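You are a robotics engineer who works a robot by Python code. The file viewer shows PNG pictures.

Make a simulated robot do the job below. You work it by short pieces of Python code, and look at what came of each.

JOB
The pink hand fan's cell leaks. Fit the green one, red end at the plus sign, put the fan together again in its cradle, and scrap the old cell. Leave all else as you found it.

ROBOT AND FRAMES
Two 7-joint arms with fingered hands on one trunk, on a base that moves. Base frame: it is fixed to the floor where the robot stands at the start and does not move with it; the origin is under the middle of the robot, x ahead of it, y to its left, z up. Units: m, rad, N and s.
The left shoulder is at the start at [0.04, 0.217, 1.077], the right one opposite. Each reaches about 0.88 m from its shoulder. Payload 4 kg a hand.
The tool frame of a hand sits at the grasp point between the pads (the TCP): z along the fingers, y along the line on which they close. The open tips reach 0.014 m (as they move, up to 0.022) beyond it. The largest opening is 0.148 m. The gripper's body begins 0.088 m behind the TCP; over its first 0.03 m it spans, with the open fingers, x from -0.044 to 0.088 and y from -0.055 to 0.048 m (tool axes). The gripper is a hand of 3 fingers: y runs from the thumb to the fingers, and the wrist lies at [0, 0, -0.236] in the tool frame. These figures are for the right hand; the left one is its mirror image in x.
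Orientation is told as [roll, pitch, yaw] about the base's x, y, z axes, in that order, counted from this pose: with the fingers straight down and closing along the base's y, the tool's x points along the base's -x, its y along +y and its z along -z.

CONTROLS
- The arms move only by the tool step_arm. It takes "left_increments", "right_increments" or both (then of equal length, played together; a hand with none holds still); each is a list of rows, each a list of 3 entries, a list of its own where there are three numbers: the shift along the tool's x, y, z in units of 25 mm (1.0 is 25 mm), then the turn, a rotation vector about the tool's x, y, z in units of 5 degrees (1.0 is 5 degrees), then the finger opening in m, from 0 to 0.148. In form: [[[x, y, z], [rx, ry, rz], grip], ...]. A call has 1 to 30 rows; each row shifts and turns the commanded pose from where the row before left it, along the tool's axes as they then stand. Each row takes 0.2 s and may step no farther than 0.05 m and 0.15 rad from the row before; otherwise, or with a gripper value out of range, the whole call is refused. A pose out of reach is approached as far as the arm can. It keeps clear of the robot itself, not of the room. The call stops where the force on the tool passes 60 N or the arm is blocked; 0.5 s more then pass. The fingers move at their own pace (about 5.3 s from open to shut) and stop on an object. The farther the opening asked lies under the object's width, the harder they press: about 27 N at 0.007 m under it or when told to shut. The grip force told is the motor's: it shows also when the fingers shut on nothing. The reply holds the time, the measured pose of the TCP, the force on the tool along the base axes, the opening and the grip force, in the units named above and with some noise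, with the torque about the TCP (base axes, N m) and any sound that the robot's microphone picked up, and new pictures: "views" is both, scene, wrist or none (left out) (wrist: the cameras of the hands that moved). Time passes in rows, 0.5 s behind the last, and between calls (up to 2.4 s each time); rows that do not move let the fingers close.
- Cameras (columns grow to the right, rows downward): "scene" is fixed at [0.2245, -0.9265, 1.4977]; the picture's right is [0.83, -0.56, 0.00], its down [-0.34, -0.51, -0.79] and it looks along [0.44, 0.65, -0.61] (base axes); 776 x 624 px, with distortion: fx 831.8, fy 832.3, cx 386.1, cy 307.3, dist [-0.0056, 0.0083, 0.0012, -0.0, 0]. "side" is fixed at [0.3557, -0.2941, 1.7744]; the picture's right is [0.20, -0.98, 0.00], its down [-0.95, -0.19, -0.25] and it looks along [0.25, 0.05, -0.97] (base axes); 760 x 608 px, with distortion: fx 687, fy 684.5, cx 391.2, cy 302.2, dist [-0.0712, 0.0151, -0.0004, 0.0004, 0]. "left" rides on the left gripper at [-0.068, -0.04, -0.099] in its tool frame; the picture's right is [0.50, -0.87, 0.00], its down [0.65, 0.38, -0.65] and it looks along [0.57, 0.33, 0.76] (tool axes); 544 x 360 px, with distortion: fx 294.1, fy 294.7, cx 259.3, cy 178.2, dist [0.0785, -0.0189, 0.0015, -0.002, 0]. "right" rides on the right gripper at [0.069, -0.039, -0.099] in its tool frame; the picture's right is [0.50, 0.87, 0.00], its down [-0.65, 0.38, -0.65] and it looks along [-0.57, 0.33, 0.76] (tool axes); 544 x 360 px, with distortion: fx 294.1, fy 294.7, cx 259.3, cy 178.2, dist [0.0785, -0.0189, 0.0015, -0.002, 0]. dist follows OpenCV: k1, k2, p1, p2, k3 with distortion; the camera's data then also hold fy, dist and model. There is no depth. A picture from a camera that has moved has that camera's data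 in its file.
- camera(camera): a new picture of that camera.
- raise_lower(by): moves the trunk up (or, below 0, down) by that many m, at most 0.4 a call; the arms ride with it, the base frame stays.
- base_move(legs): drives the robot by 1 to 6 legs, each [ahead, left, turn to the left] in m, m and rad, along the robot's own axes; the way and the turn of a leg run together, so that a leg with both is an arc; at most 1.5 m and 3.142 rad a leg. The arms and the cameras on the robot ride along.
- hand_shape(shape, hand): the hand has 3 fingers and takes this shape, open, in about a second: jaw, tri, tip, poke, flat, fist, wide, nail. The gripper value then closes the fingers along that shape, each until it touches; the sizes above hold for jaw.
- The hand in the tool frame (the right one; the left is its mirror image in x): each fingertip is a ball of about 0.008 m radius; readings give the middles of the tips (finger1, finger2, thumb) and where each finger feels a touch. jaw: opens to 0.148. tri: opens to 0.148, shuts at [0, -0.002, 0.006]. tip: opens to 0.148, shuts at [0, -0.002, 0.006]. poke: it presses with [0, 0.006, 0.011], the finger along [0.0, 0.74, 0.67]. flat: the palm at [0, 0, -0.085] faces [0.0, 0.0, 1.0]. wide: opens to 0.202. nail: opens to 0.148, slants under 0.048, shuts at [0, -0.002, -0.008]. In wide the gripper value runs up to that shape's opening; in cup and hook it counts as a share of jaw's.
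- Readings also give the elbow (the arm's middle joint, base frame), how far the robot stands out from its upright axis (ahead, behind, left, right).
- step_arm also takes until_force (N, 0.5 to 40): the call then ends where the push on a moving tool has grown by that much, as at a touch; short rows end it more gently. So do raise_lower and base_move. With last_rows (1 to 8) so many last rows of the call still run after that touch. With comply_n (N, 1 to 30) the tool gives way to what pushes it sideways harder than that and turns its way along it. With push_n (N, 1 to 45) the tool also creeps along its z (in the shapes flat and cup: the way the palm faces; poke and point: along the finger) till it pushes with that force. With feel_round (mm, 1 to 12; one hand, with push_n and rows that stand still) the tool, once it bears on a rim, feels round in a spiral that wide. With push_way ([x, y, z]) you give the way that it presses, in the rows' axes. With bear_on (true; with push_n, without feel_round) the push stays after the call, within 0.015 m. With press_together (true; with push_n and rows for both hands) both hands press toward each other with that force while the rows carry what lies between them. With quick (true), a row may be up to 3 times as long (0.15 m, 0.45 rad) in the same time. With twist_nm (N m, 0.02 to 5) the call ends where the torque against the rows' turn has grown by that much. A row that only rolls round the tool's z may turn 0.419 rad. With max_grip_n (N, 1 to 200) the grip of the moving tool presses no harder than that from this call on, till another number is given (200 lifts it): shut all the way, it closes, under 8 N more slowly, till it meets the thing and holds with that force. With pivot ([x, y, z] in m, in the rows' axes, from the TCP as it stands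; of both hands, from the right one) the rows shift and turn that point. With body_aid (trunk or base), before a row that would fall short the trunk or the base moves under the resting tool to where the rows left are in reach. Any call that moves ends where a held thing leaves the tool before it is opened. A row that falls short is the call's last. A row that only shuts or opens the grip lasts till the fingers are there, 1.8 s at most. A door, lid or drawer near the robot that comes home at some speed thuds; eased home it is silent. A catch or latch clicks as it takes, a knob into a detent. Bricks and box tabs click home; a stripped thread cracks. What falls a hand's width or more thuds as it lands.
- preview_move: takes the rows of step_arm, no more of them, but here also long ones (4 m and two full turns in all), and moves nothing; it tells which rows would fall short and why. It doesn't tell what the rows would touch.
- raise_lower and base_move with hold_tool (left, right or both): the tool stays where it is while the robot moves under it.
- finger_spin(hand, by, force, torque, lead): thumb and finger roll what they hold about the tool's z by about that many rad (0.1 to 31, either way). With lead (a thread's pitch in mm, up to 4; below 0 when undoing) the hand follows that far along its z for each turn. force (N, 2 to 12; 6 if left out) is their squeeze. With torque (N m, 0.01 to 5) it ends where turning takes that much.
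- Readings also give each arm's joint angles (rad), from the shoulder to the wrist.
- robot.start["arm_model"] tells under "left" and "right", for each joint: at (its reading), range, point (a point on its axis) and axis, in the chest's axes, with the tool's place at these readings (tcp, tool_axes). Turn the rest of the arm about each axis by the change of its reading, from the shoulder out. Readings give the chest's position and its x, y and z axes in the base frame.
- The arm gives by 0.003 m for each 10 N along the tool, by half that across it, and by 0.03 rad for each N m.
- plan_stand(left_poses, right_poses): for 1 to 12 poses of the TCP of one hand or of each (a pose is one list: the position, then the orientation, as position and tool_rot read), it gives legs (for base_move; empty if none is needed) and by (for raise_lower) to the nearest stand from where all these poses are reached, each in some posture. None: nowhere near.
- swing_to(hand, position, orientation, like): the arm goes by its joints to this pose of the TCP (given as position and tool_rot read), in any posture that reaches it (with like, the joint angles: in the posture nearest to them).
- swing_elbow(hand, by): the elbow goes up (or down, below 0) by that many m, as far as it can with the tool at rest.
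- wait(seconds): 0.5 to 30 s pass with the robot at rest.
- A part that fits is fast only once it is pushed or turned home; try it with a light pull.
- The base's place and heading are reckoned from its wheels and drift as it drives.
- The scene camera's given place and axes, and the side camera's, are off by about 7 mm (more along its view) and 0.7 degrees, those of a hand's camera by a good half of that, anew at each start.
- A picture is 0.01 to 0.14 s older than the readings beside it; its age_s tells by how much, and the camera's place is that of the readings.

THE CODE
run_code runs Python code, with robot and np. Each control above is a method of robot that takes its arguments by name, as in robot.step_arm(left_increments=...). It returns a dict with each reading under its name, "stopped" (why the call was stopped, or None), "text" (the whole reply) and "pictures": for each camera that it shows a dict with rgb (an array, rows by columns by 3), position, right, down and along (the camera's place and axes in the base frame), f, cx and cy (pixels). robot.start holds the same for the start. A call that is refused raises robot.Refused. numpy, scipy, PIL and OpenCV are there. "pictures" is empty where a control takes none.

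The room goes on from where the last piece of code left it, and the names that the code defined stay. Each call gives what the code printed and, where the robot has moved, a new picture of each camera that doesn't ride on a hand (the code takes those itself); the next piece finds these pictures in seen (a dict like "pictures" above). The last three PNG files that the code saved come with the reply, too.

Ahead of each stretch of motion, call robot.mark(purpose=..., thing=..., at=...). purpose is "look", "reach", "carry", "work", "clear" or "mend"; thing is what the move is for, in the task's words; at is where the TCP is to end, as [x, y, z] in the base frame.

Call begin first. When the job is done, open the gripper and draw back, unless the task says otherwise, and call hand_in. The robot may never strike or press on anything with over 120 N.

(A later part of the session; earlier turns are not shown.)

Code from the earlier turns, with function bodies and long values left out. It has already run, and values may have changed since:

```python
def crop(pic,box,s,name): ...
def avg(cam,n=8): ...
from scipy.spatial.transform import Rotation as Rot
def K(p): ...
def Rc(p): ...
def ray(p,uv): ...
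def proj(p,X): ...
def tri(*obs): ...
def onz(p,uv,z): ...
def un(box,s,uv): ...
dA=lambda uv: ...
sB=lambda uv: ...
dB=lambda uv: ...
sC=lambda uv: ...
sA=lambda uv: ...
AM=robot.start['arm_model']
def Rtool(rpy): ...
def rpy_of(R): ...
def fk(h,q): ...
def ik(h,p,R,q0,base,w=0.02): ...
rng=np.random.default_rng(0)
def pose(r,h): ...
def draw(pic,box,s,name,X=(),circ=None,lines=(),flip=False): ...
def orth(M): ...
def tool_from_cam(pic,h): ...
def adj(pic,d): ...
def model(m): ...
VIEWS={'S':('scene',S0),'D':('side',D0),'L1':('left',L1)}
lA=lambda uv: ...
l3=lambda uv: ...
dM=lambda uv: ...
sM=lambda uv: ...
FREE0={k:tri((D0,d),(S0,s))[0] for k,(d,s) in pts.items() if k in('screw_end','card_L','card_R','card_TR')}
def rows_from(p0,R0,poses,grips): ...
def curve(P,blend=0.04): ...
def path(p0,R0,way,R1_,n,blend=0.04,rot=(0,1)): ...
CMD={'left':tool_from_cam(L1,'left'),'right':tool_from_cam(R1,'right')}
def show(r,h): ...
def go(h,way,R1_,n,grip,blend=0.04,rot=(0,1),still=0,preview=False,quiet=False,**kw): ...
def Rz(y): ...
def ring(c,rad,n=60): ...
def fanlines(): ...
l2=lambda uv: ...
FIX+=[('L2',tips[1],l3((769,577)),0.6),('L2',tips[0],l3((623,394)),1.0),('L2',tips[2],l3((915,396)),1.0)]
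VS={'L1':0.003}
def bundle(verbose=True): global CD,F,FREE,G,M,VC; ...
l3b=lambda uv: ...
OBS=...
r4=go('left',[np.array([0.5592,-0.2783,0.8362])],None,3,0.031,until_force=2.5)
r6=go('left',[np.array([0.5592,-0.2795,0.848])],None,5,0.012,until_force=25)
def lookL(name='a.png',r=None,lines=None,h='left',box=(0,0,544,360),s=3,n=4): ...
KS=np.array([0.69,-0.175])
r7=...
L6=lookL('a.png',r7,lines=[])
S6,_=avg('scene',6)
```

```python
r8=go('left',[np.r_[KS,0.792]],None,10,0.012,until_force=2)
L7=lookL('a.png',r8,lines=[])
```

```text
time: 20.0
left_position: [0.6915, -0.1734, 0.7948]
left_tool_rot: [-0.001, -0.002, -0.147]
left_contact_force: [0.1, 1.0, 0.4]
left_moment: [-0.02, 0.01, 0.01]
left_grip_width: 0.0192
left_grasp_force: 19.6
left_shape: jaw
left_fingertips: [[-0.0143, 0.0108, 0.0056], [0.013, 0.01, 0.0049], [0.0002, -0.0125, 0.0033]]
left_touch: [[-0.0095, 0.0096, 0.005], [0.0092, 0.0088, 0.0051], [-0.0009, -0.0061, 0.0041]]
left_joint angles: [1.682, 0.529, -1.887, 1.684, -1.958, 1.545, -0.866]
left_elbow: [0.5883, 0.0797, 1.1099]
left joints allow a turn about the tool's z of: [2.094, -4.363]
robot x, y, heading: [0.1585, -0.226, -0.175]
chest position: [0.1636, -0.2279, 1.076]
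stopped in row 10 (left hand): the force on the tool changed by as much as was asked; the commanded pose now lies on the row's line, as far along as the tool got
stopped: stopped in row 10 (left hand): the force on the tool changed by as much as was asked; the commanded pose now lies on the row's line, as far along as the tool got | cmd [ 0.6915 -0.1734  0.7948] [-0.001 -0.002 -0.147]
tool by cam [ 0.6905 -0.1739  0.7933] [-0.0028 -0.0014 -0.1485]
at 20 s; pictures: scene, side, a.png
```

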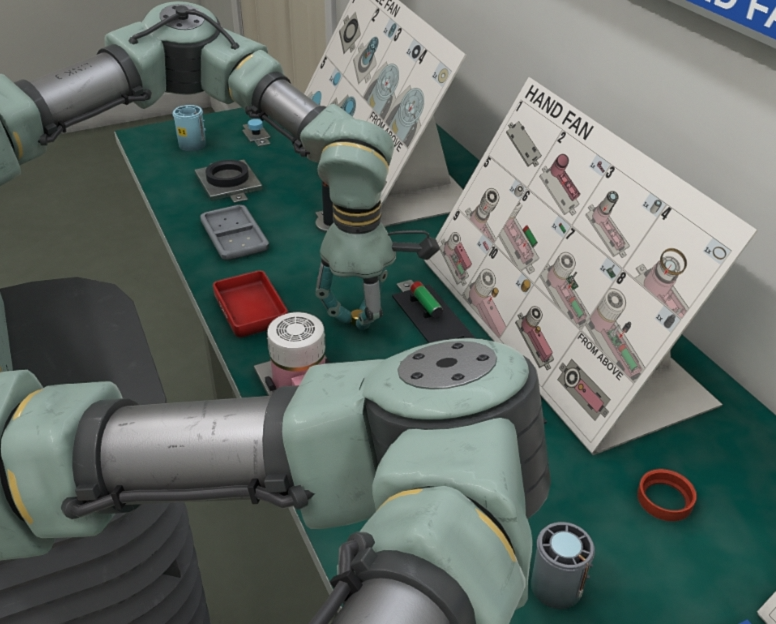

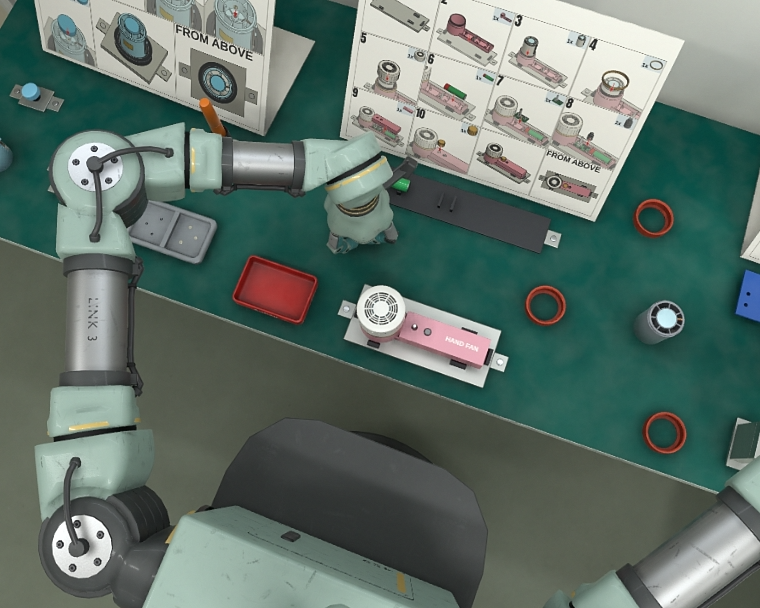

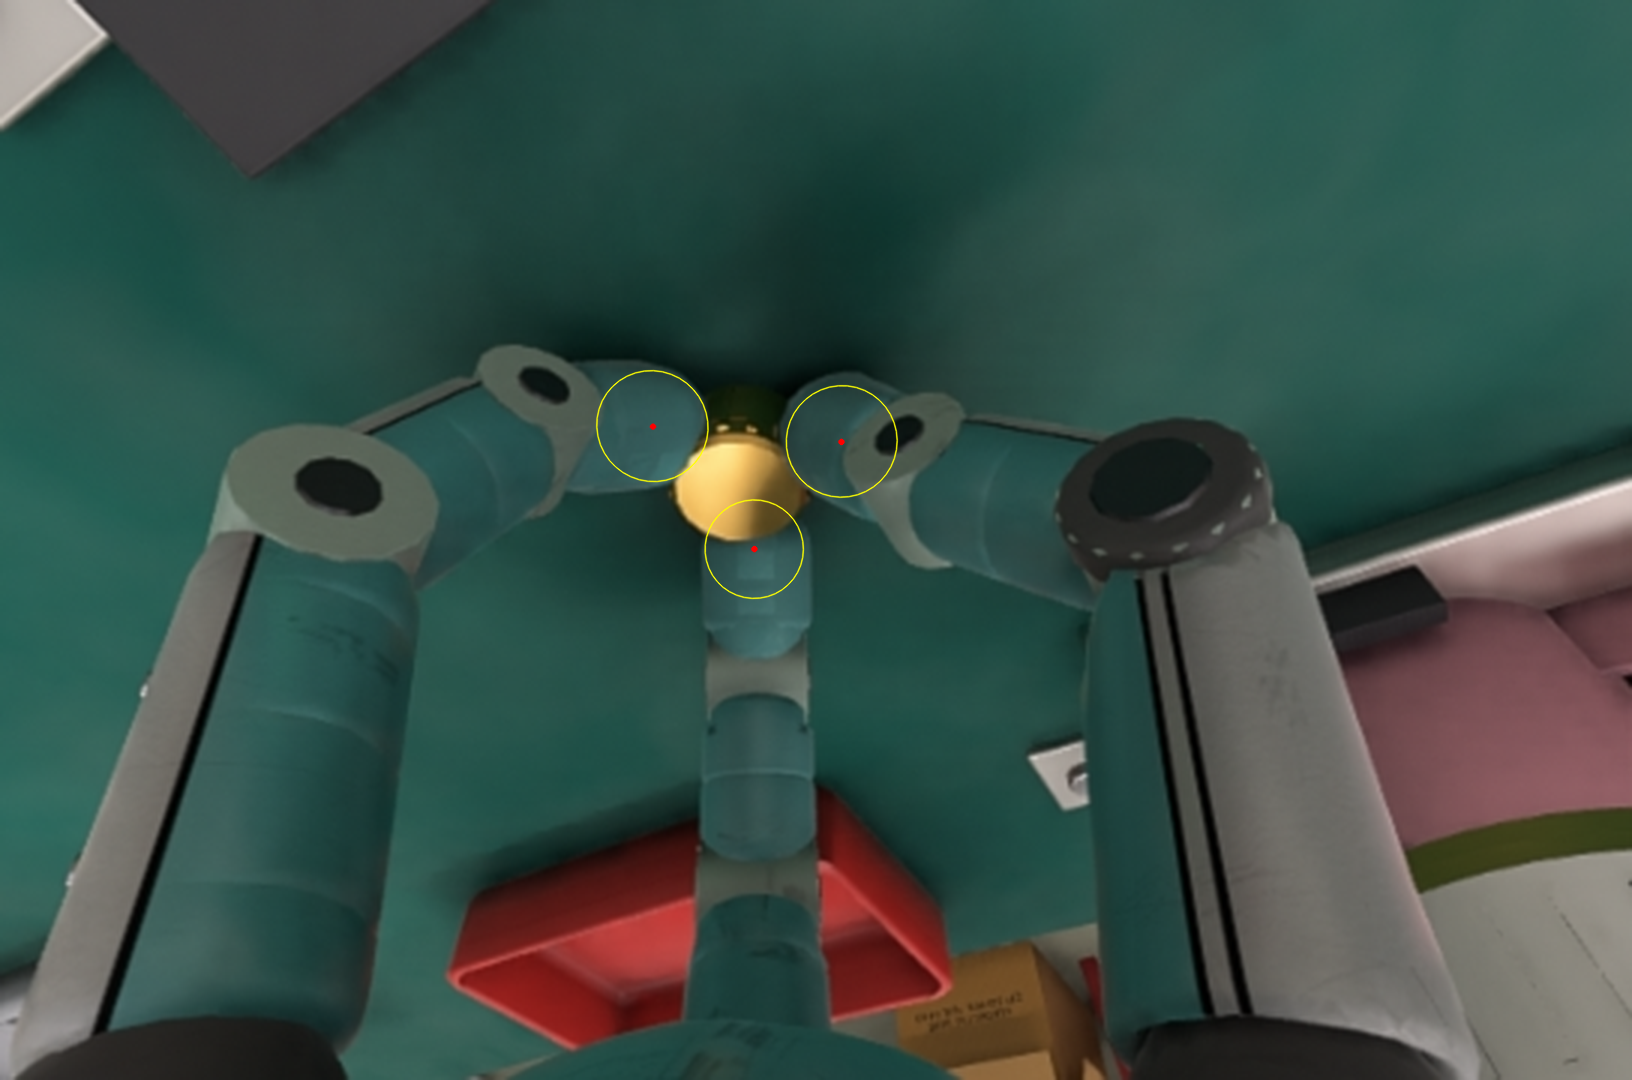

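```python
CMD['left']=(np.array([0.6905,-0.174,0.7935]),Rz(-0.148))
YAW=M['yaw']
robot.mark(purpose="clear",thing="fan's knob",at=[0.69,-0.16,0.92])
p0,R0_=CMD['left']
ps=[(p0,R0_)]*2+path(p0,R0_,[p0+[0,0,0.06],np.array([0.69,-0.16,0.92])],Rz(YAW+np.pi/2),18,rot=(0.2,1))
rows=rows_from(p0,R0_,ps,[0.032]*2+[0.04]*18)
r9=robot.step_arm(left_increments=rows);CMD['left']=ps[-1];show(r9,'left')
L8=lookL('a.png',r9)
print(pose(r9,'right'))
CMD['right']=pose(r9,'right')
go('right',[F(0,-0.055,0.95)],Rz(YAW+np.pi/2),24,0.075,preview=True)
go('right',[F(0,-0.055,0.95)],Rz(YAW-np.pi/2),24,0.075,preview=True)
```

```text
time: 25.4
left_position: [0.6892, -0.1602, 0.9195]
left_tool_rot: [0.004, 0.0, 1.425]
left_contact_force: [-0.3, -0.4, -0.9]
left_moment: [-0.01, 0.01, -0.02]
left_grip_width: 0.0407
left_grasp_force: 0.0
left_shape: jaw
left_fingertips: [[-0.0251, 0.0147, 0.0056], [0.0251, 0.0139, 0.0056], [0.0, -0.0281, 0.0058]]
left_joint angles: [1.833, 0.578, -1.709, 1.686, -1.958, 1.887, 0.515]
left_elbow: [0.5722, 0.0984, 1.1571]
left joints allow a turn about the tool's z of: [3.491, -2.967]
robot x, y, heading: [0.1585, -0.226, -0.175]
chest position: [0.1636, -0.2279, 1.076]
stopped: None | cmd [ 0.69 -0.16  0.92] [0.     0.     1.4236]
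tool by cam [ 0.689  -0.1599  0.9195] [ 0.0029 -0.0017  1.4227]
(array([ 0.2187, -0.8342,  0.9728]), array([[-0.9851,  0.1721, -0.002 ],
       [ 0.1721,  0.9851,  0.0003],
       [ 0.002 , -0.    , -1.    ]]))
right hand would fall short: row 14, 15, 16, 17, 18, 19, 20, 21, 22, 23, 24 (row 14: the arm would meet the robot's body; short by 0.029 m and 0.07 rad; another posture of the arm reaches the last pose; with body_aid the robot looks for a place from which the rows are in reach)
right fingertips at the last pose, as now bent (base frame): [[0.5, -0.396, 0.945], [0.521, -0.256, 0.945], [0.632, -0.344, 0.945]]
right hand would fall short: row 13, 14, 15, 16, 17, 18, 19, 20, 21, 22, 23, 24 (row 13: joint 2, 6 at its end (1 is at the shoulder); short by 0.027 m and 0.07 rad; another posture of the arm reaches the last pose; with body_aid the robot looks for a place from which the rows are in reach)
right fingertips at the last pose, as now bent (base frame): [[0.603, -0.268, 0.945], [0.582, -0.409, 0.945], [0.471, -0.32, 0.945]]
at 25 s; pictures: scene, side, a.png
```

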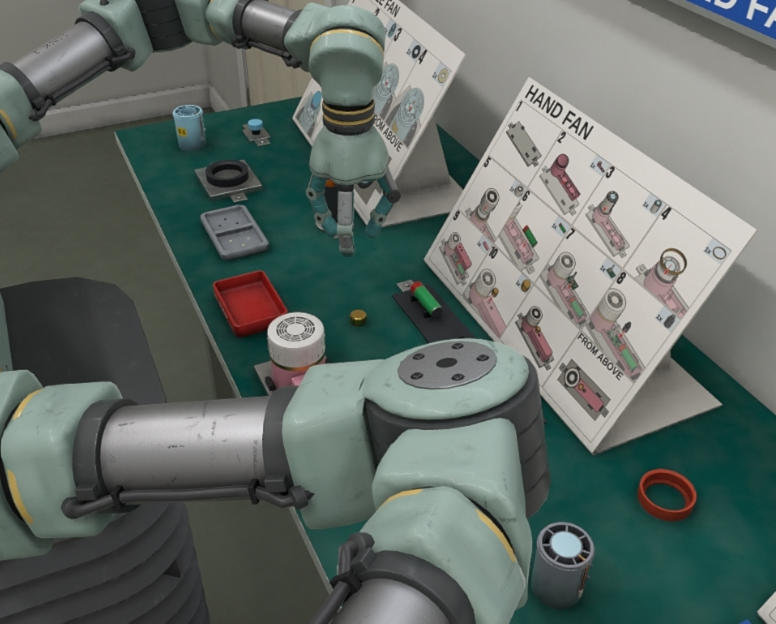

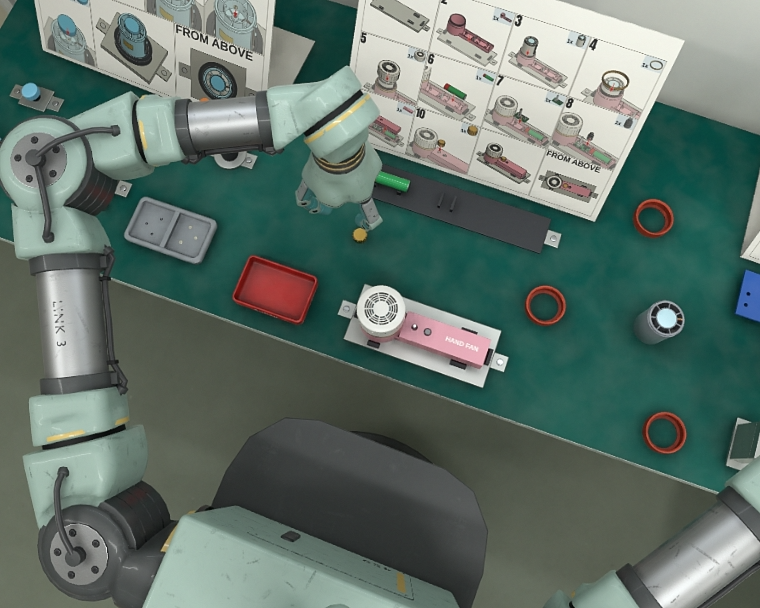

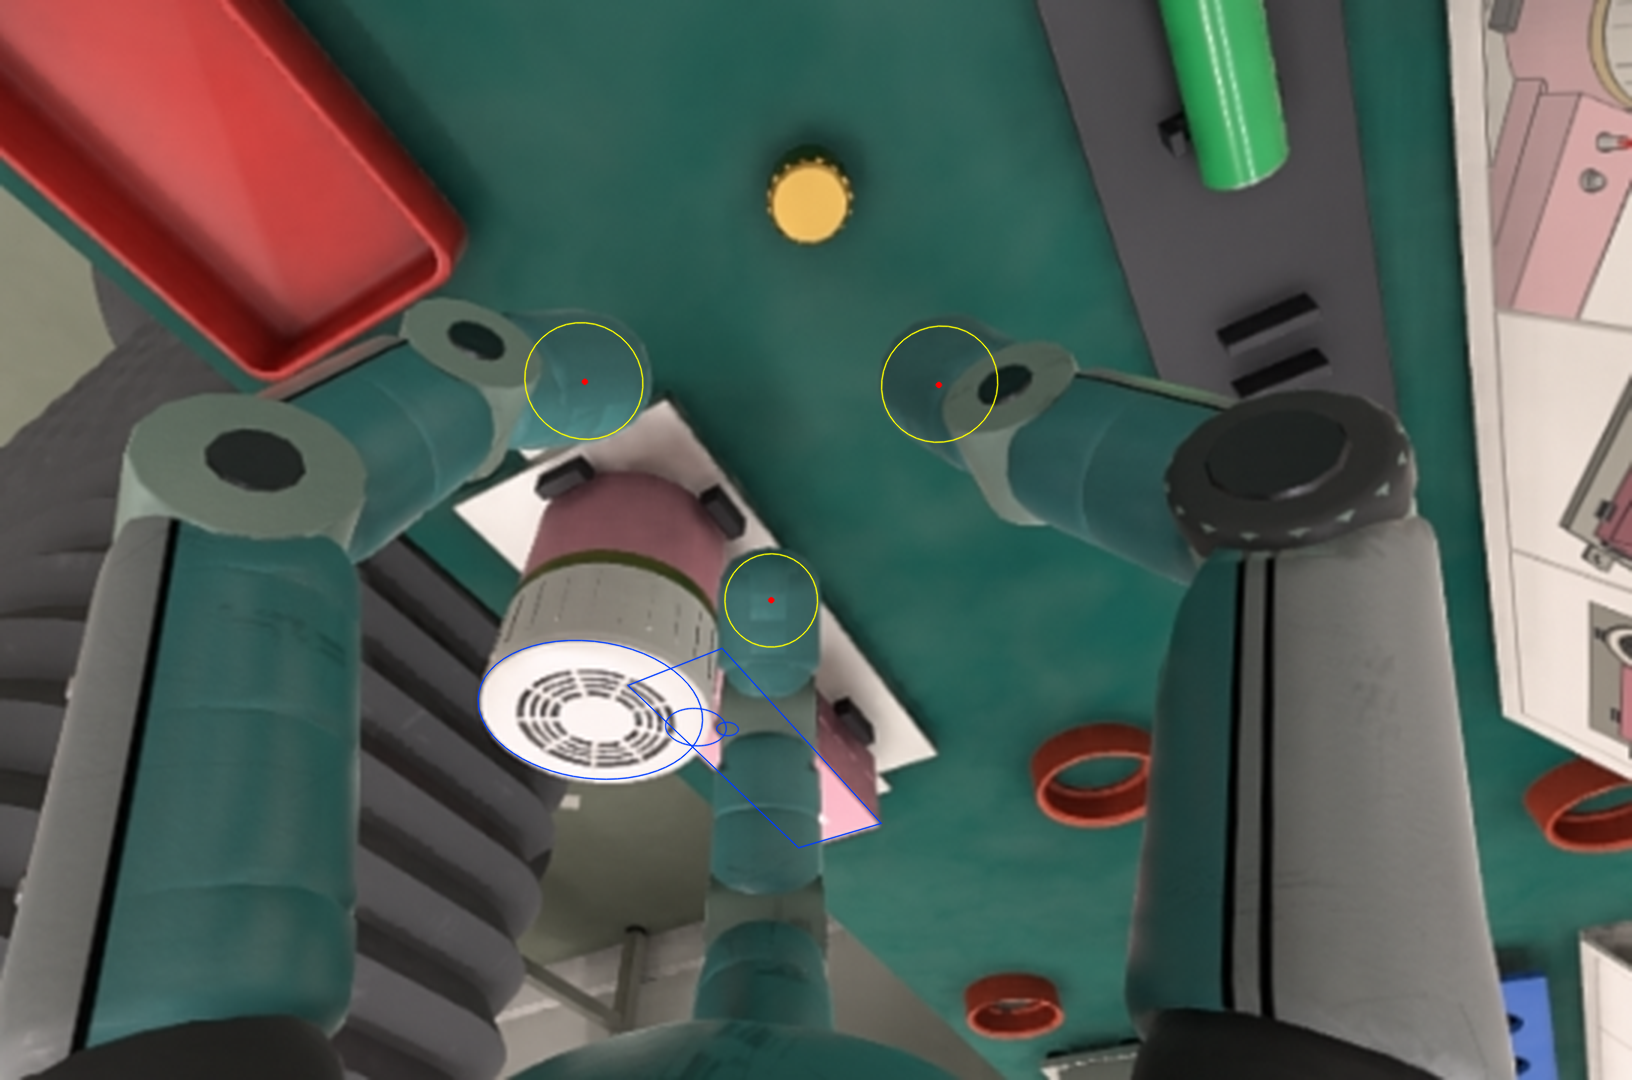

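```python
base=(0.1636,-0.2279,-0.175)
Rb=Rot.from_euler('z',base[2]).as_matrix(); cb=np.array([base[0],base[1],1.076])
qr=np.array(r9['right_joint angles']);print(qr,Rb@fk('right',qr)[0]+cb)
tg=F(0,-0.055,0.96)
lo,hi=np.array(AM['right']['range']).T
sols=[]
for y in (YAW+np.pi/2,YAW-np.pi/2):
    for i in range(60):
        q0=rng.uniform(lo,hi)*0.8;q0[0]=rng.uniform(1,2.6);q0[3]=1.9
        q,e,el=ik('right',tg,Rz(y),q0,base,w=0.005)
        if e<0.003:
            T=np.array([Rb@fk('right',qr+(q-qr)*t)[0]+cb for t in np.linspace(0,1,21)])
            d=(T[-1]-T[0])/np.linalg.norm(T[-1]-T[0]);dev=np.linalg.norm(np.cross(T-T[0],d),axis=1).max()
            sols.append((dev,y,q,el,T[:,2].min(),T[:,2].max(),np.minimum(q-lo,hi-q).min()))
for s in sorted(sols,key=lambda s:s[0])[:40]: print(round(s[0],2),round(s[1],2),s[2].round(2),s[3].round(2),np.round(s[4:],2))
```

```text
[ 1.787  0.422  1.211  1.97   0.531  2.157 -1.634] [ 0.2151 -0.8317  0.9766]
0.35 1.42 [ 1.67  0.33 -1.3   1.92 -2.21  2.3   0.77] [ 0.49 -0.59  1.12] [0.96 1.26 0.57]
0.37 1.42 [ 1.75  0.34 -1.4   1.92 -2.07  2.14  0.85] [ 0.49 -0.6   1.15] [0.96 1.27 0.59]
0.37 1.42 [ 1.75  0.34 -1.41  1.92 -2.06  2.13  0.85] [ 0.49 -0.6   1.15] [0.96 1.27 0.59]
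0.39 1.42 [ 1.85  0.35 -1.53  1.92 -1.92  1.97  0.91] [ 0.48 -0.6   1.18] [0.96 1.28 0.59]
0.39 1.42 [ 1.88  0.35 -1.57  1.92 -1.87  1.91  0.93] [ 0.47 -0.6   1.19] [0.96 1.29 0.59]
0.4 1.42 [ 1.94  0.35 -1.64  1.92 -1.8   1.83  0.95] [ 0.47 -0.6   1.2 ] [0.96 1.29 0.59]
0.41 1.42 [ 1.95  0.35 -1.66  1.92 -1.78  1.8   0.95] [ 0.47 -0.6   1.21] [0.96 1.29 0.59]
0.41 -1.72 [ 1.98  0.35 -1.69  1.92 -1.74  1.76 -2.18] [ 0.46 -0.6   1.22] [0.96 1.3  0.59]
0.41 -1.72 [ 1.99  0.35 -1.71  1.92 -1.72  1.74 -2.18] [ 0.46 -0.6   1.22] [0.96 1.3  0.59]
0.41 1.42 [ 2.    0.35 -1.72  1.92 -1.72  1.73  0.96] [ 0.46 -0.6   1.22] [0.96 1.3  0.59]
0.42 -1.72 [ 2.02  0.34 -1.75  1.92 -1.68  1.69 -2.17] [ 0.46 -0.59  1.23] [0.96 1.3  0.59]
0.42 -1.72 [ 2.04  0.34 -1.77  1.92 -1.67  1.67 -2.17] [ 0.46 -0.59  1.23] [0.96 1.3  0.59]
0.43 1.42 [ 2.1   0.33 -1.85  1.92 -1.59  1.58  0.97] [ 0.45 -0.59  1.25] [0.96 1.31 0.59]
0.45 1.42 [ 2.16  0.31 -1.93  1.92 -1.5   1.49  0.97] [ 0.44 -0.58  1.27] [0.96 1.31 0.59]
0.46 1.42 [ 2.23  0.28 -2.02  1.92 -1.4   1.39  0.96] [ 0.43 -0.57  1.29] [0.96 1.32 0.54]
0.49 -1.72 [ 2.36  0.2  -2.2   1.92 -1.19  1.2  -2.24] [ 0.41 -0.54  1.32] [0.96 1.34 0.36]
0.5 1.42 [ 2.43  0.15 -2.29  1.92 -1.07  1.11  0.84] [ 0.4  -0.52  1.34] [0.96 1.34 0.27]
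0.51 -1.72 [ 2.45  0.13 -2.32  1.92 -1.02  1.08 -2.32] [ 0.4  -0.51  1.35] [0.96 1.35 0.24]
0.51 -1.72 [ 2.45  0.13 -2.33  1.92 -1.02  1.08 -2.33] [ 0.4  -0.51  1.35] [0.96 1.35 0.24]
0.52 -1.72 [ 2.49  0.09 -2.39  1.92 -0.91  1.02 -2.38] [ 0.39 -0.5   1.36] [0.96 1.35 0.17]
0.52 1.42 [ 2.51  0.07 -2.41  1.92 -0.88  1.    0.74] [ 0.39 -0.49  1.36] [0.96 1.36 0.16]
0.53 1.42 [ 2.56  0.01 -2.49  1.92 -0.74  0.94  0.64] [ 0.38 -0.47  1.37] [0.96 1.36 0.08]
0.54 1.42 [ 2.57 -0.01 -2.52  1.92 -0.68  0.92  0.6 ] [ 0.38 -0.46  1.37] [0.96 1.37 0.05]
0.55 -1.72 [ 2.6  -0.05 -2.57  1.92 -0.59  0.89 -2.61] [ 0.37 -0.45  1.38] [0.96 1.37 0.  ]
0.67 1.42 [ 1.66  0.32 -1.29  1.92  2.62 -2.31 -0.68] [ 0.49 -0.59  1.12] [0.96 1.62 0.25]
0.67 1.42 [ 1.7   0.33 -1.33  1.92  2.59 -2.24 -0.74] [ 0.49 -0.6   1.13] [0.96 1.62 0.28]
0.67 1.42 [ 1.73  0.34 -1.37  1.92  2.57 -2.18 -0.79] [ 0.49 -0.6   1.14] [0.96 1.62 0.3 ]
0.68 1.42 [ 1.76  0.35 -1.42  1.92  2.54 -2.11 -0.84] [ 0.49 -0.6   1.15] [0.96 1.63 0.32]
0.69 -1.72 [ 1.9   0.35 -1.6   1.92  2.5  -1.88  2.13] [ 0.47 -0.6   1.19] [0.96 1.63 0.37]
0.69 -1.72 [ 1.96  0.35 -1.67  1.92  2.49 -1.79  2.07] [ 0.47 -0.6   1.21] [0.96 1.63 0.37]
0.7 -1.72 [ 2.02  0.34 -1.74  1.92  2.49 -1.7   2.  ] [ 0.46 -0.59  1.23] [0.96 1.63 0.38]
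0.7 -1.72 [ 2.03  0.34 -1.75  1.92  2.49 -1.69  1.99] [ 0.46 -0.59  1.23] [0.96 1.63 0.38]
0.71 -1.72 [ 2.1   0.33 -1.85  1.92  2.49 -1.58  1.91] [ 0.45 -0.59  1.25] [0.96 1.63 0.37]
0.71 -1.72 [ 2.14  0.32 -1.9   1.92  2.5  -1.53  1.87] [ 0.45 -0.58  1.26] [0.96 1.63 0.37]
0.71 1.42 [ 2.16  0.31 -1.93  1.92  2.5  -1.49 -1.3 ] [ 0.44 -0.58  1.27] [0.96 1.63 0.36]
0.72 -1.72 [ 2.21  0.29 -1.99  1.92  2.52 -1.43  1.78] [ 0.44 -0.57  1.28] [0.96 1.63 0.35]
0.72 1.42 [ 2.21  0.29 -1.99  1.92  2.52 -1.42 -1.36] [ 0.44 -0.57  1.28] [0.96 1.63 0.34]
0.73 -1.72 [ 2.37  0.2  -2.21  1.92  2.61 -1.19  1.55] [ 0.41 -0.54  1.33] [0.96 1.63 0.25]
0.73 -1.72 [ 2.37  0.19 -2.22  1.92  2.62 -1.18  1.54] [ 0.41 -0.54  1.33] [0.96 1.63 0.24]
0.73 -1.72 [ 2.4   0.18 -2.25  1.92  2.64 -1.15  1.5 ] [ 0.41 -0.53  1.33] [0.96 1.63 0.22]
at 25 s; pictures: none, as the robot has not moved
```

```python
VIEWS['L6']=('left',L6);VIEWS['L7']=('left',L7);VIEWS['L8']=('left',L8)
VS.update(L6=0.001,L7=0.001,L8=0.001)
OBS=[o for o in OBS if not(o[0]=='L2' and o[1]=='N')]
OBS+=[('L8','headtop',l3((596,718)),0.8),('L8','pl_head_far',l3((667,398)),0.4),('L8','pl_head_near',l3((453,509)),0.4),('L8','pl_end_far',l3((938,754)),0.4),('L8','card_R',l3((1503,715)),1.0),
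('L6','mat_nearL',l3((300,125)),0.6),('L7','mat_nearL',l3((250,177)),0.6)]
FREE0['tabH1']=F(0.011,0.117,0.78);FREE0['tabH2']=F(-0.011,0.117,0.78)
OBS+=[('D','tabH1',dA((140,238)),0.4),('D','tabH2',dA((106,324)),0.4),('L6','tabH1',l3((1015,691)),0.4),('L6','tabH2',l3((1048,747)),0.4),('L7','tabH1',l3((1028,755)),0.4),('L7','tabH2',l3((1064,811)),0.4)]
p,R=tool_from_cam(L8,'left'); t8=p+np.array([[-0.0246,0.0142,0.006],[0.0246,0.0142,0.006],[0,-0.0283,0.006]])@R.T
FIX+=[('L8',t8[1],l3((769,599)),0.6),('L8',t8[0],l3((589,382)),1.0),('L8',t8[2],l3((943,382)),1.0)]
bundle()
YAW=M['yaw']
CG=F(-0.007,-0.046,0.8175);print(CG)
go('left',[np.r_[CG[:2],0.92],np.r_[CG[:2],0.86]],Rz(YAW+np.pi/2),13,0.088,preview=True)
```

```text
{'kx': (0.5603, 0.6), 'ky': (-0.2783, 0.5), 'yaw': (-0.148, 2.9), 'zp': (0.7851, 0.9), 'zc': (0.8196, 0.8), 'zk': (0.8343, 0.8), 'zh': (0.8621, 0.8), 'zb': (0.8227, 1.0), 'vh': (0.0498, 0.3), 'vb': (-0.0191, 0.3), 'cw': (0.0197, 0.1), 'cv0': (-0.1077, 0.5), 'cv1': (0.0159, 0.2), 'pw': (0.0442, 0.2), 'pv0': (-0.1193, 0.6), 'pv1': (0.0937, 0.5), 'pu': (0.0001, 0.2), 'zs': (0.783, 1.3), 'mx': (0.7683, 0.7), 'my': (-0.2999, 0.9), 'myaw': (-0.1472, 3.1), 'ml': (0.1488, 0.6), 'mw': (0.0292, 0.3), 'zm': (0.7814, 1.3), 'ms': (0.1612, 0.7)}
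{'scene': array([-0.0009, -0.0033,  0.0146, -0.0068,  0.0014, -0.0093]), 'side': array([-0.0055, -0.0038,  0.0046, -0.0117, -0.0027,  0.0048]), 'left': array([ 0.0027,  0.0017, -0.0029, -0.0017, -0.0057, -0.0024]), 'right': array([ 0., -0., -0.,  0.,  0., -0.])}
{'L1': array([ 0.    ,  0.0011,  0.0003, -0.0003,  0.0009, -0.0012]), 'L2': array([-0.0003, -0.0002,  0.0003,  0.0003, -0.0016, -0.0011]), 'L3': array([ 0.0004, -0.0001, -0.0007, -0.    , -0.0012, -0.    ]), 'L6': array([ 0.    , -0.0003,  0.0001,  0.0002, -0.0002,  0.0007]), 'L7': array([-0.0003, -0.0002, -0.0004,  0.0005, -0.0004, -0.0002]), 'L8': array([-0.0007,  0.    , -0.0006,  0.0006, -0.0002, -0.0007])}
{'screw_end': array([ 0.5409, -0.4085,  0.7829]), 'card_L': array([ 0.8467, -0.1054,  0.7848]), 'card_R': array([ 0.7843, -0.5184,  0.7827]), 'card_TR': array([ 0.9315, -0.54  ,  1.043 ]), 'H': array([ 0.5538, -0.3271,  0.8212]), 'N': array([ 0.5469, -0.3696,  0.8216]), 'tabH1': array([ 0.5893, -0.1653,  0.7788]), 'tabH2': array([ 0.5661, -0.1616,  0.7794])}
S mat_screwL [ 0.7515 -0.0061]
L2 knobtop [0.123  0.5475]
L2 H [-0.8705  0.338 ]
[ 0.5466 -0.3228  0.8175]
every row is in reach
left fingertips at the last pose, as now bent (base frame): [[0.536, -0.297, 0.854], [0.528, -0.346, 0.854], [0.574, -0.328, 0.854]]
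at 25 s; pictures: scene, side
```

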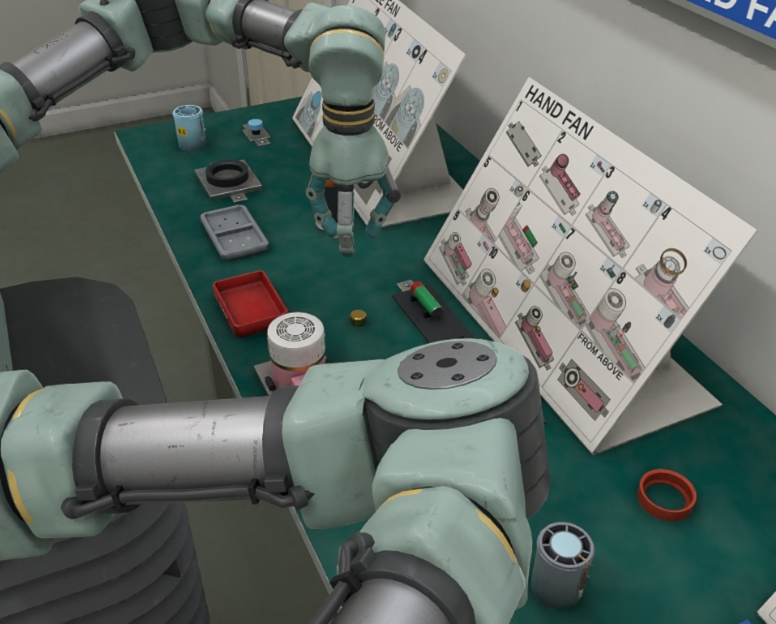

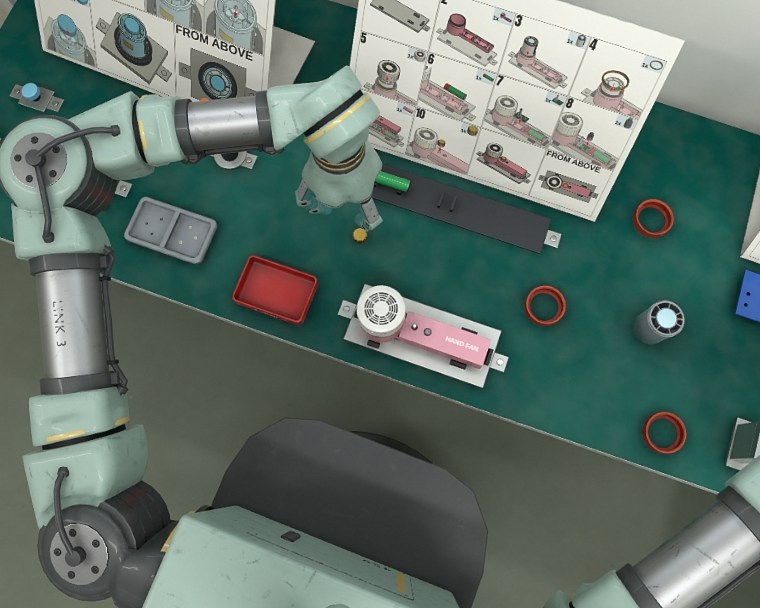

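```python
CG=F(-0.007,-0.046,0.818)
robot.mark(purpose="reach",thing="fan's cover",at=list(map(float,CG)))
r10=go('left',[np.r_[CG[:2],0.915],CG],Rz(YAW+np.pi/2),15,0.088,blend=0.05)
L9=lookL('a.png',r10)
```

```text
time: 28.9
left_position: [0.5452, -0.3238, 0.8173]
left_tool_rot: [0.003, -0.002, 1.424]
left_contact_force: [-0.4, -0.7, -0.1]
left_moment: [0.02, -0.01, 0.01]
left_grip_width: 0.0872
left_grasp_force: 0.1
left_shape: jaw
left_fingertips: [[-0.0438, 0.0269, 0.0053], [0.0445, 0.0262, 0.0062], [0.0002, -0.0516, 0.0067]]
left_joint angles: [1.597, 0.175, -1.672, 1.897, -2.129, 1.775, 1.197]
left_elbow: [0.5995, -0.0487, 1.0847]
left joints allow a turn about the tool's z of: [4.363, -2.269]
robot x, y, heading: [0.1585, -0.226, -0.175]
chest position: [0.1634, -0.2287, 1.076]
stopped: None | cmd [ 0.5466 -0.3228  0.818 ] [0.     0.     1.4228]
tool by cam [ 0.5465 -0.3241  0.8172] [ 0.0022 -0.0034  1.4215]
at 29 s; pictures: scene, side, a.png
```

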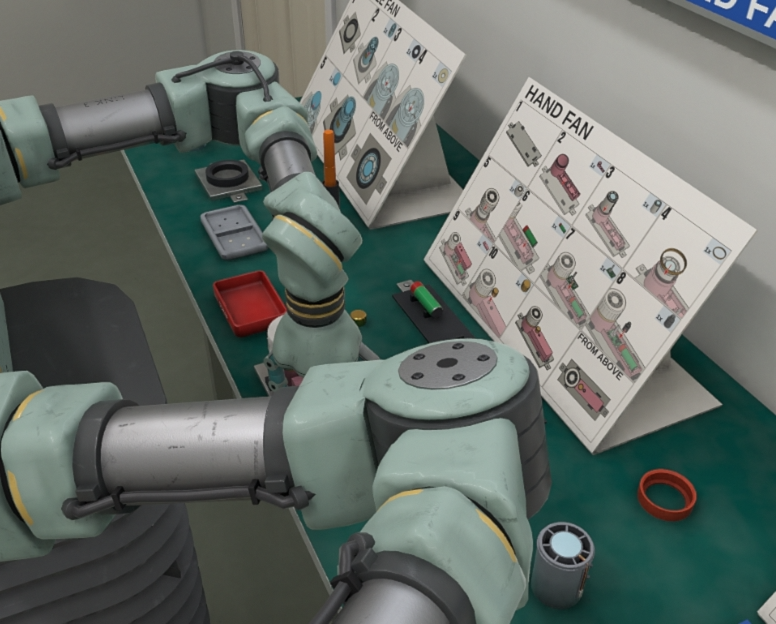

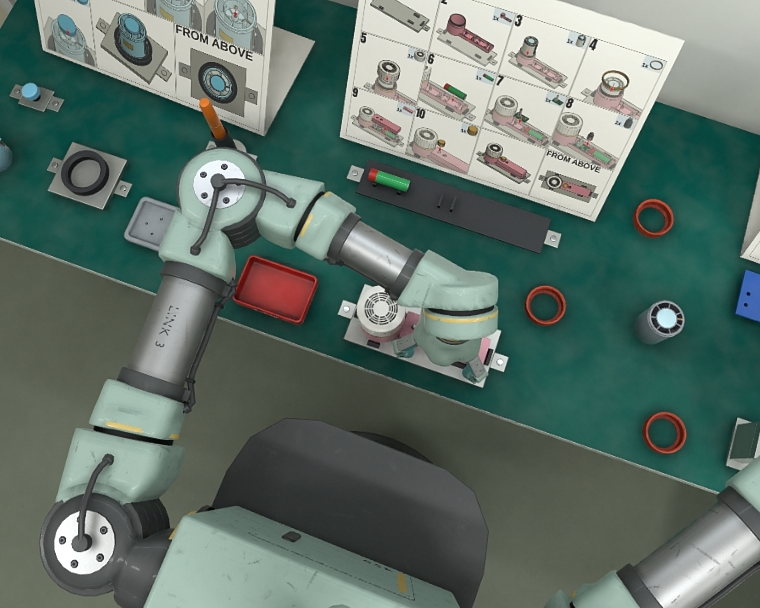

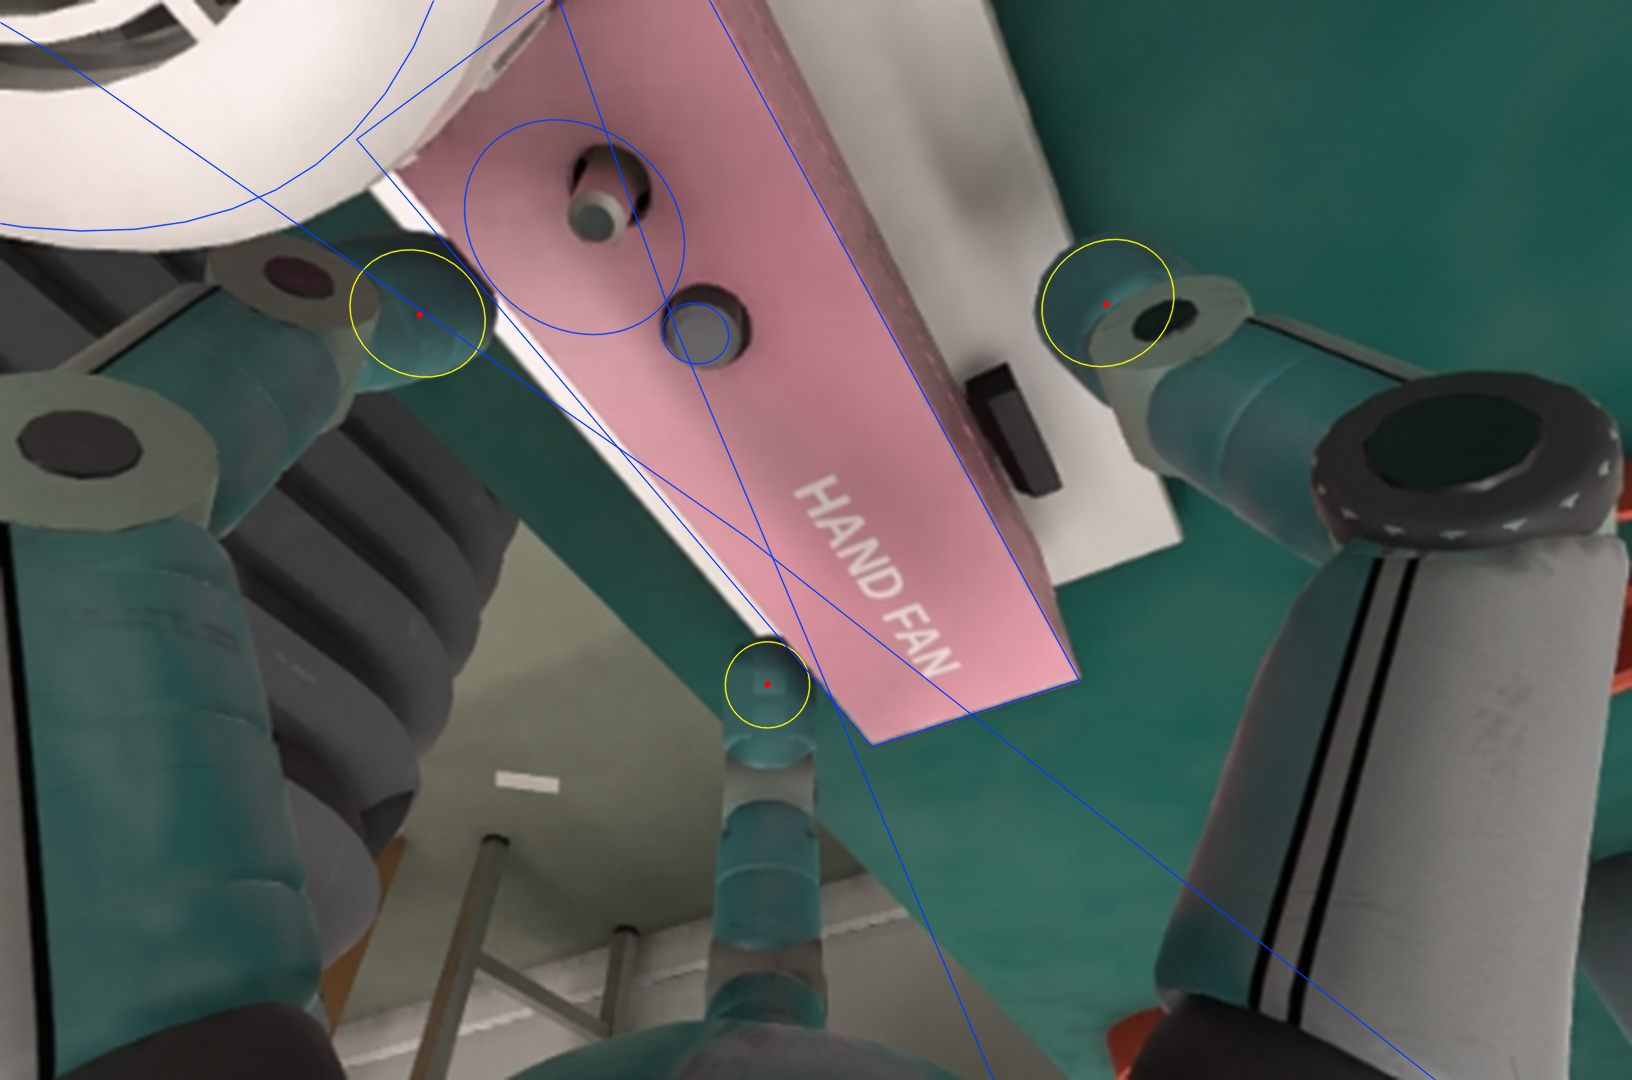

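```python
r11=go('left',[],None,0,0.044,still=2,max_grip_n=20)
def covlines():
    d=model(M)[0]; return [ring(F(0,0,M['zc']),0.0045),ring(F(0,M['vb'],M['zc']),0.0055),[d[k] for k in('cov_end_near','cov_end_far','cov_head_far','cov_head_near','cov_end_near')]]
L10=lookL('a.png',r11,lines=covlines())
```

```text
time: 30.5
left_position: [0.5449, -0.3237, 0.8172]
left_tool_rot: [0.003, -0.002, 1.423]
left_contact_force: [-1.3, 0.4, -0.6]
left_mean force: [-0.24, -0.05, -0.17]
left_moment: [0.04, 0.03, 0.0]
left_grip_width: 0.0479
left_grasp_force: 16.8
left_shape: jaw
left_fingertips: [[-0.016, 0.015, 0.0039], [0.0157, 0.015, 0.0017], [0.0, -0.0349, 0.0064]]
left_touch: [[-0.0161, 0.0103, 0.0035], [0.015, 0.0093, 0.0031], [0.0007, -0.0302, 0.0042]]
left_joint angles: [1.597, 0.175, -1.672, 1.897, -2.129, 1.775, 1.197]
left_elbow: [0.5995, -0.0487, 1.0847]
left joints allow a turn about the tool's z of: [4.363, -2.269]
robot x, y, heading: [0.1585, -0.226, -0.175]
chest position: [0.1632, -0.2288, 1.076]
stopped: None | cmd [ 0.5466 -0.3228  0.818 ] [0.     0.     1.4228]
tool by cam [ 0.5462 -0.3241  0.8171] [ 0.0022 -0.0036  1.421 ]
at 31 s; pictures: scene, side, a.png
```

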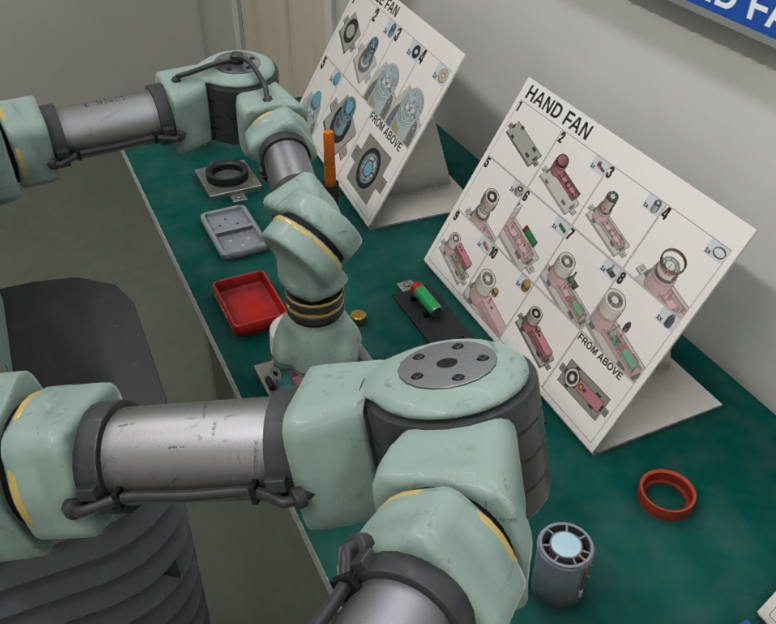

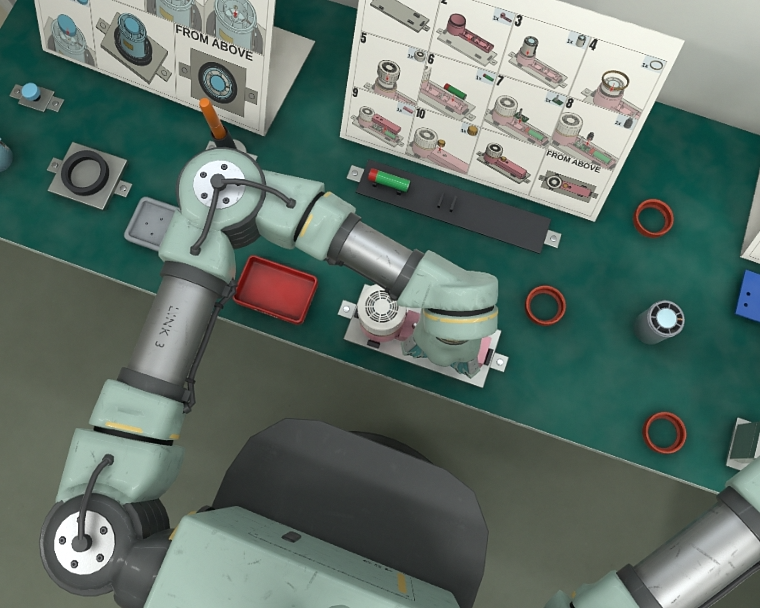

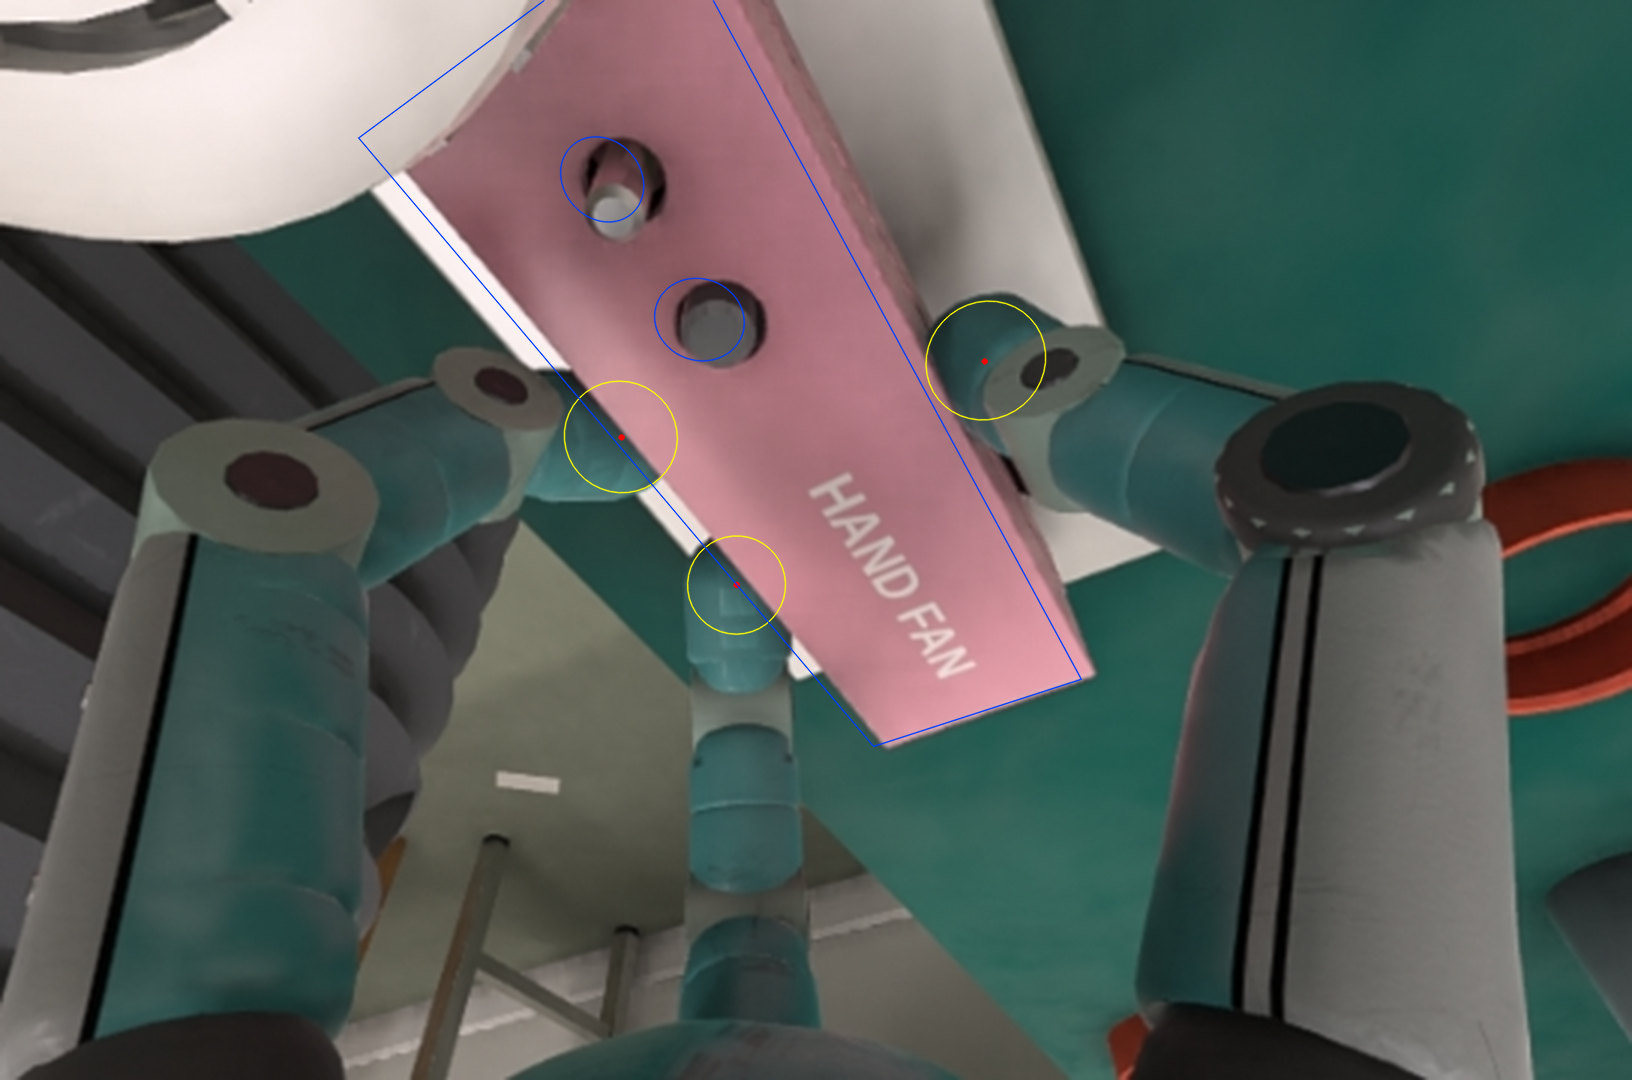

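```python
robot.mark(purpose="work",thing="fan's cover",at=list(map(float,CG+[0,0,0.006])))
r12=go('left',[F(-0.008,-0.046,0.824)],None,4,0.044,still=2)
L11=lookL('a.png',r12,lines=covlines())
```

```text
time: 31.9
left_position: [0.5437, -0.3242, 0.8225]
left_tool_rot: [0.003, 0.001, 1.425]
left_contact_force: [-1.3, 0.2, -1.9]
left_mean force: [-1.7, 0.63, -2.37]
left_moment: [-0.09, 0.09, 0.0]
left_grip_width: 0.0478
left_grasp_force: 14.0
left_shape: jaw
left_fingertips: [[-0.018, 0.0141, 0.0035], [0.0167, 0.0135, 0.0032], [0.0, -0.0361, 0.0059]]
left_touch: [[-0.018, 0.0098, 0.0033], [0.0172, 0.0086, 0.0039], [-0.0002, -0.0313, 0.0058]]
left_joint angles: [1.604, 0.178, -1.663, 1.904, -2.122, 1.778, 1.199]
left_elbow: [0.5996, -0.0496, 1.0865]
left joints allow a turn about the tool's z of: [4.363, -2.269]
robot x, y, heading: [0.1585, -0.226, -0.175]
chest position: [0.1634, -0.2286, 1.076]
stopped: None | cmd [ 0.5456 -0.3226  0.824 ] [0.     0.     1.4228]
tool by cam [ 0.543  -0.3236  0.8224] [0.0036 0.0011 1.422 ]
at 32 s; pictures: scene, side, a.png
```

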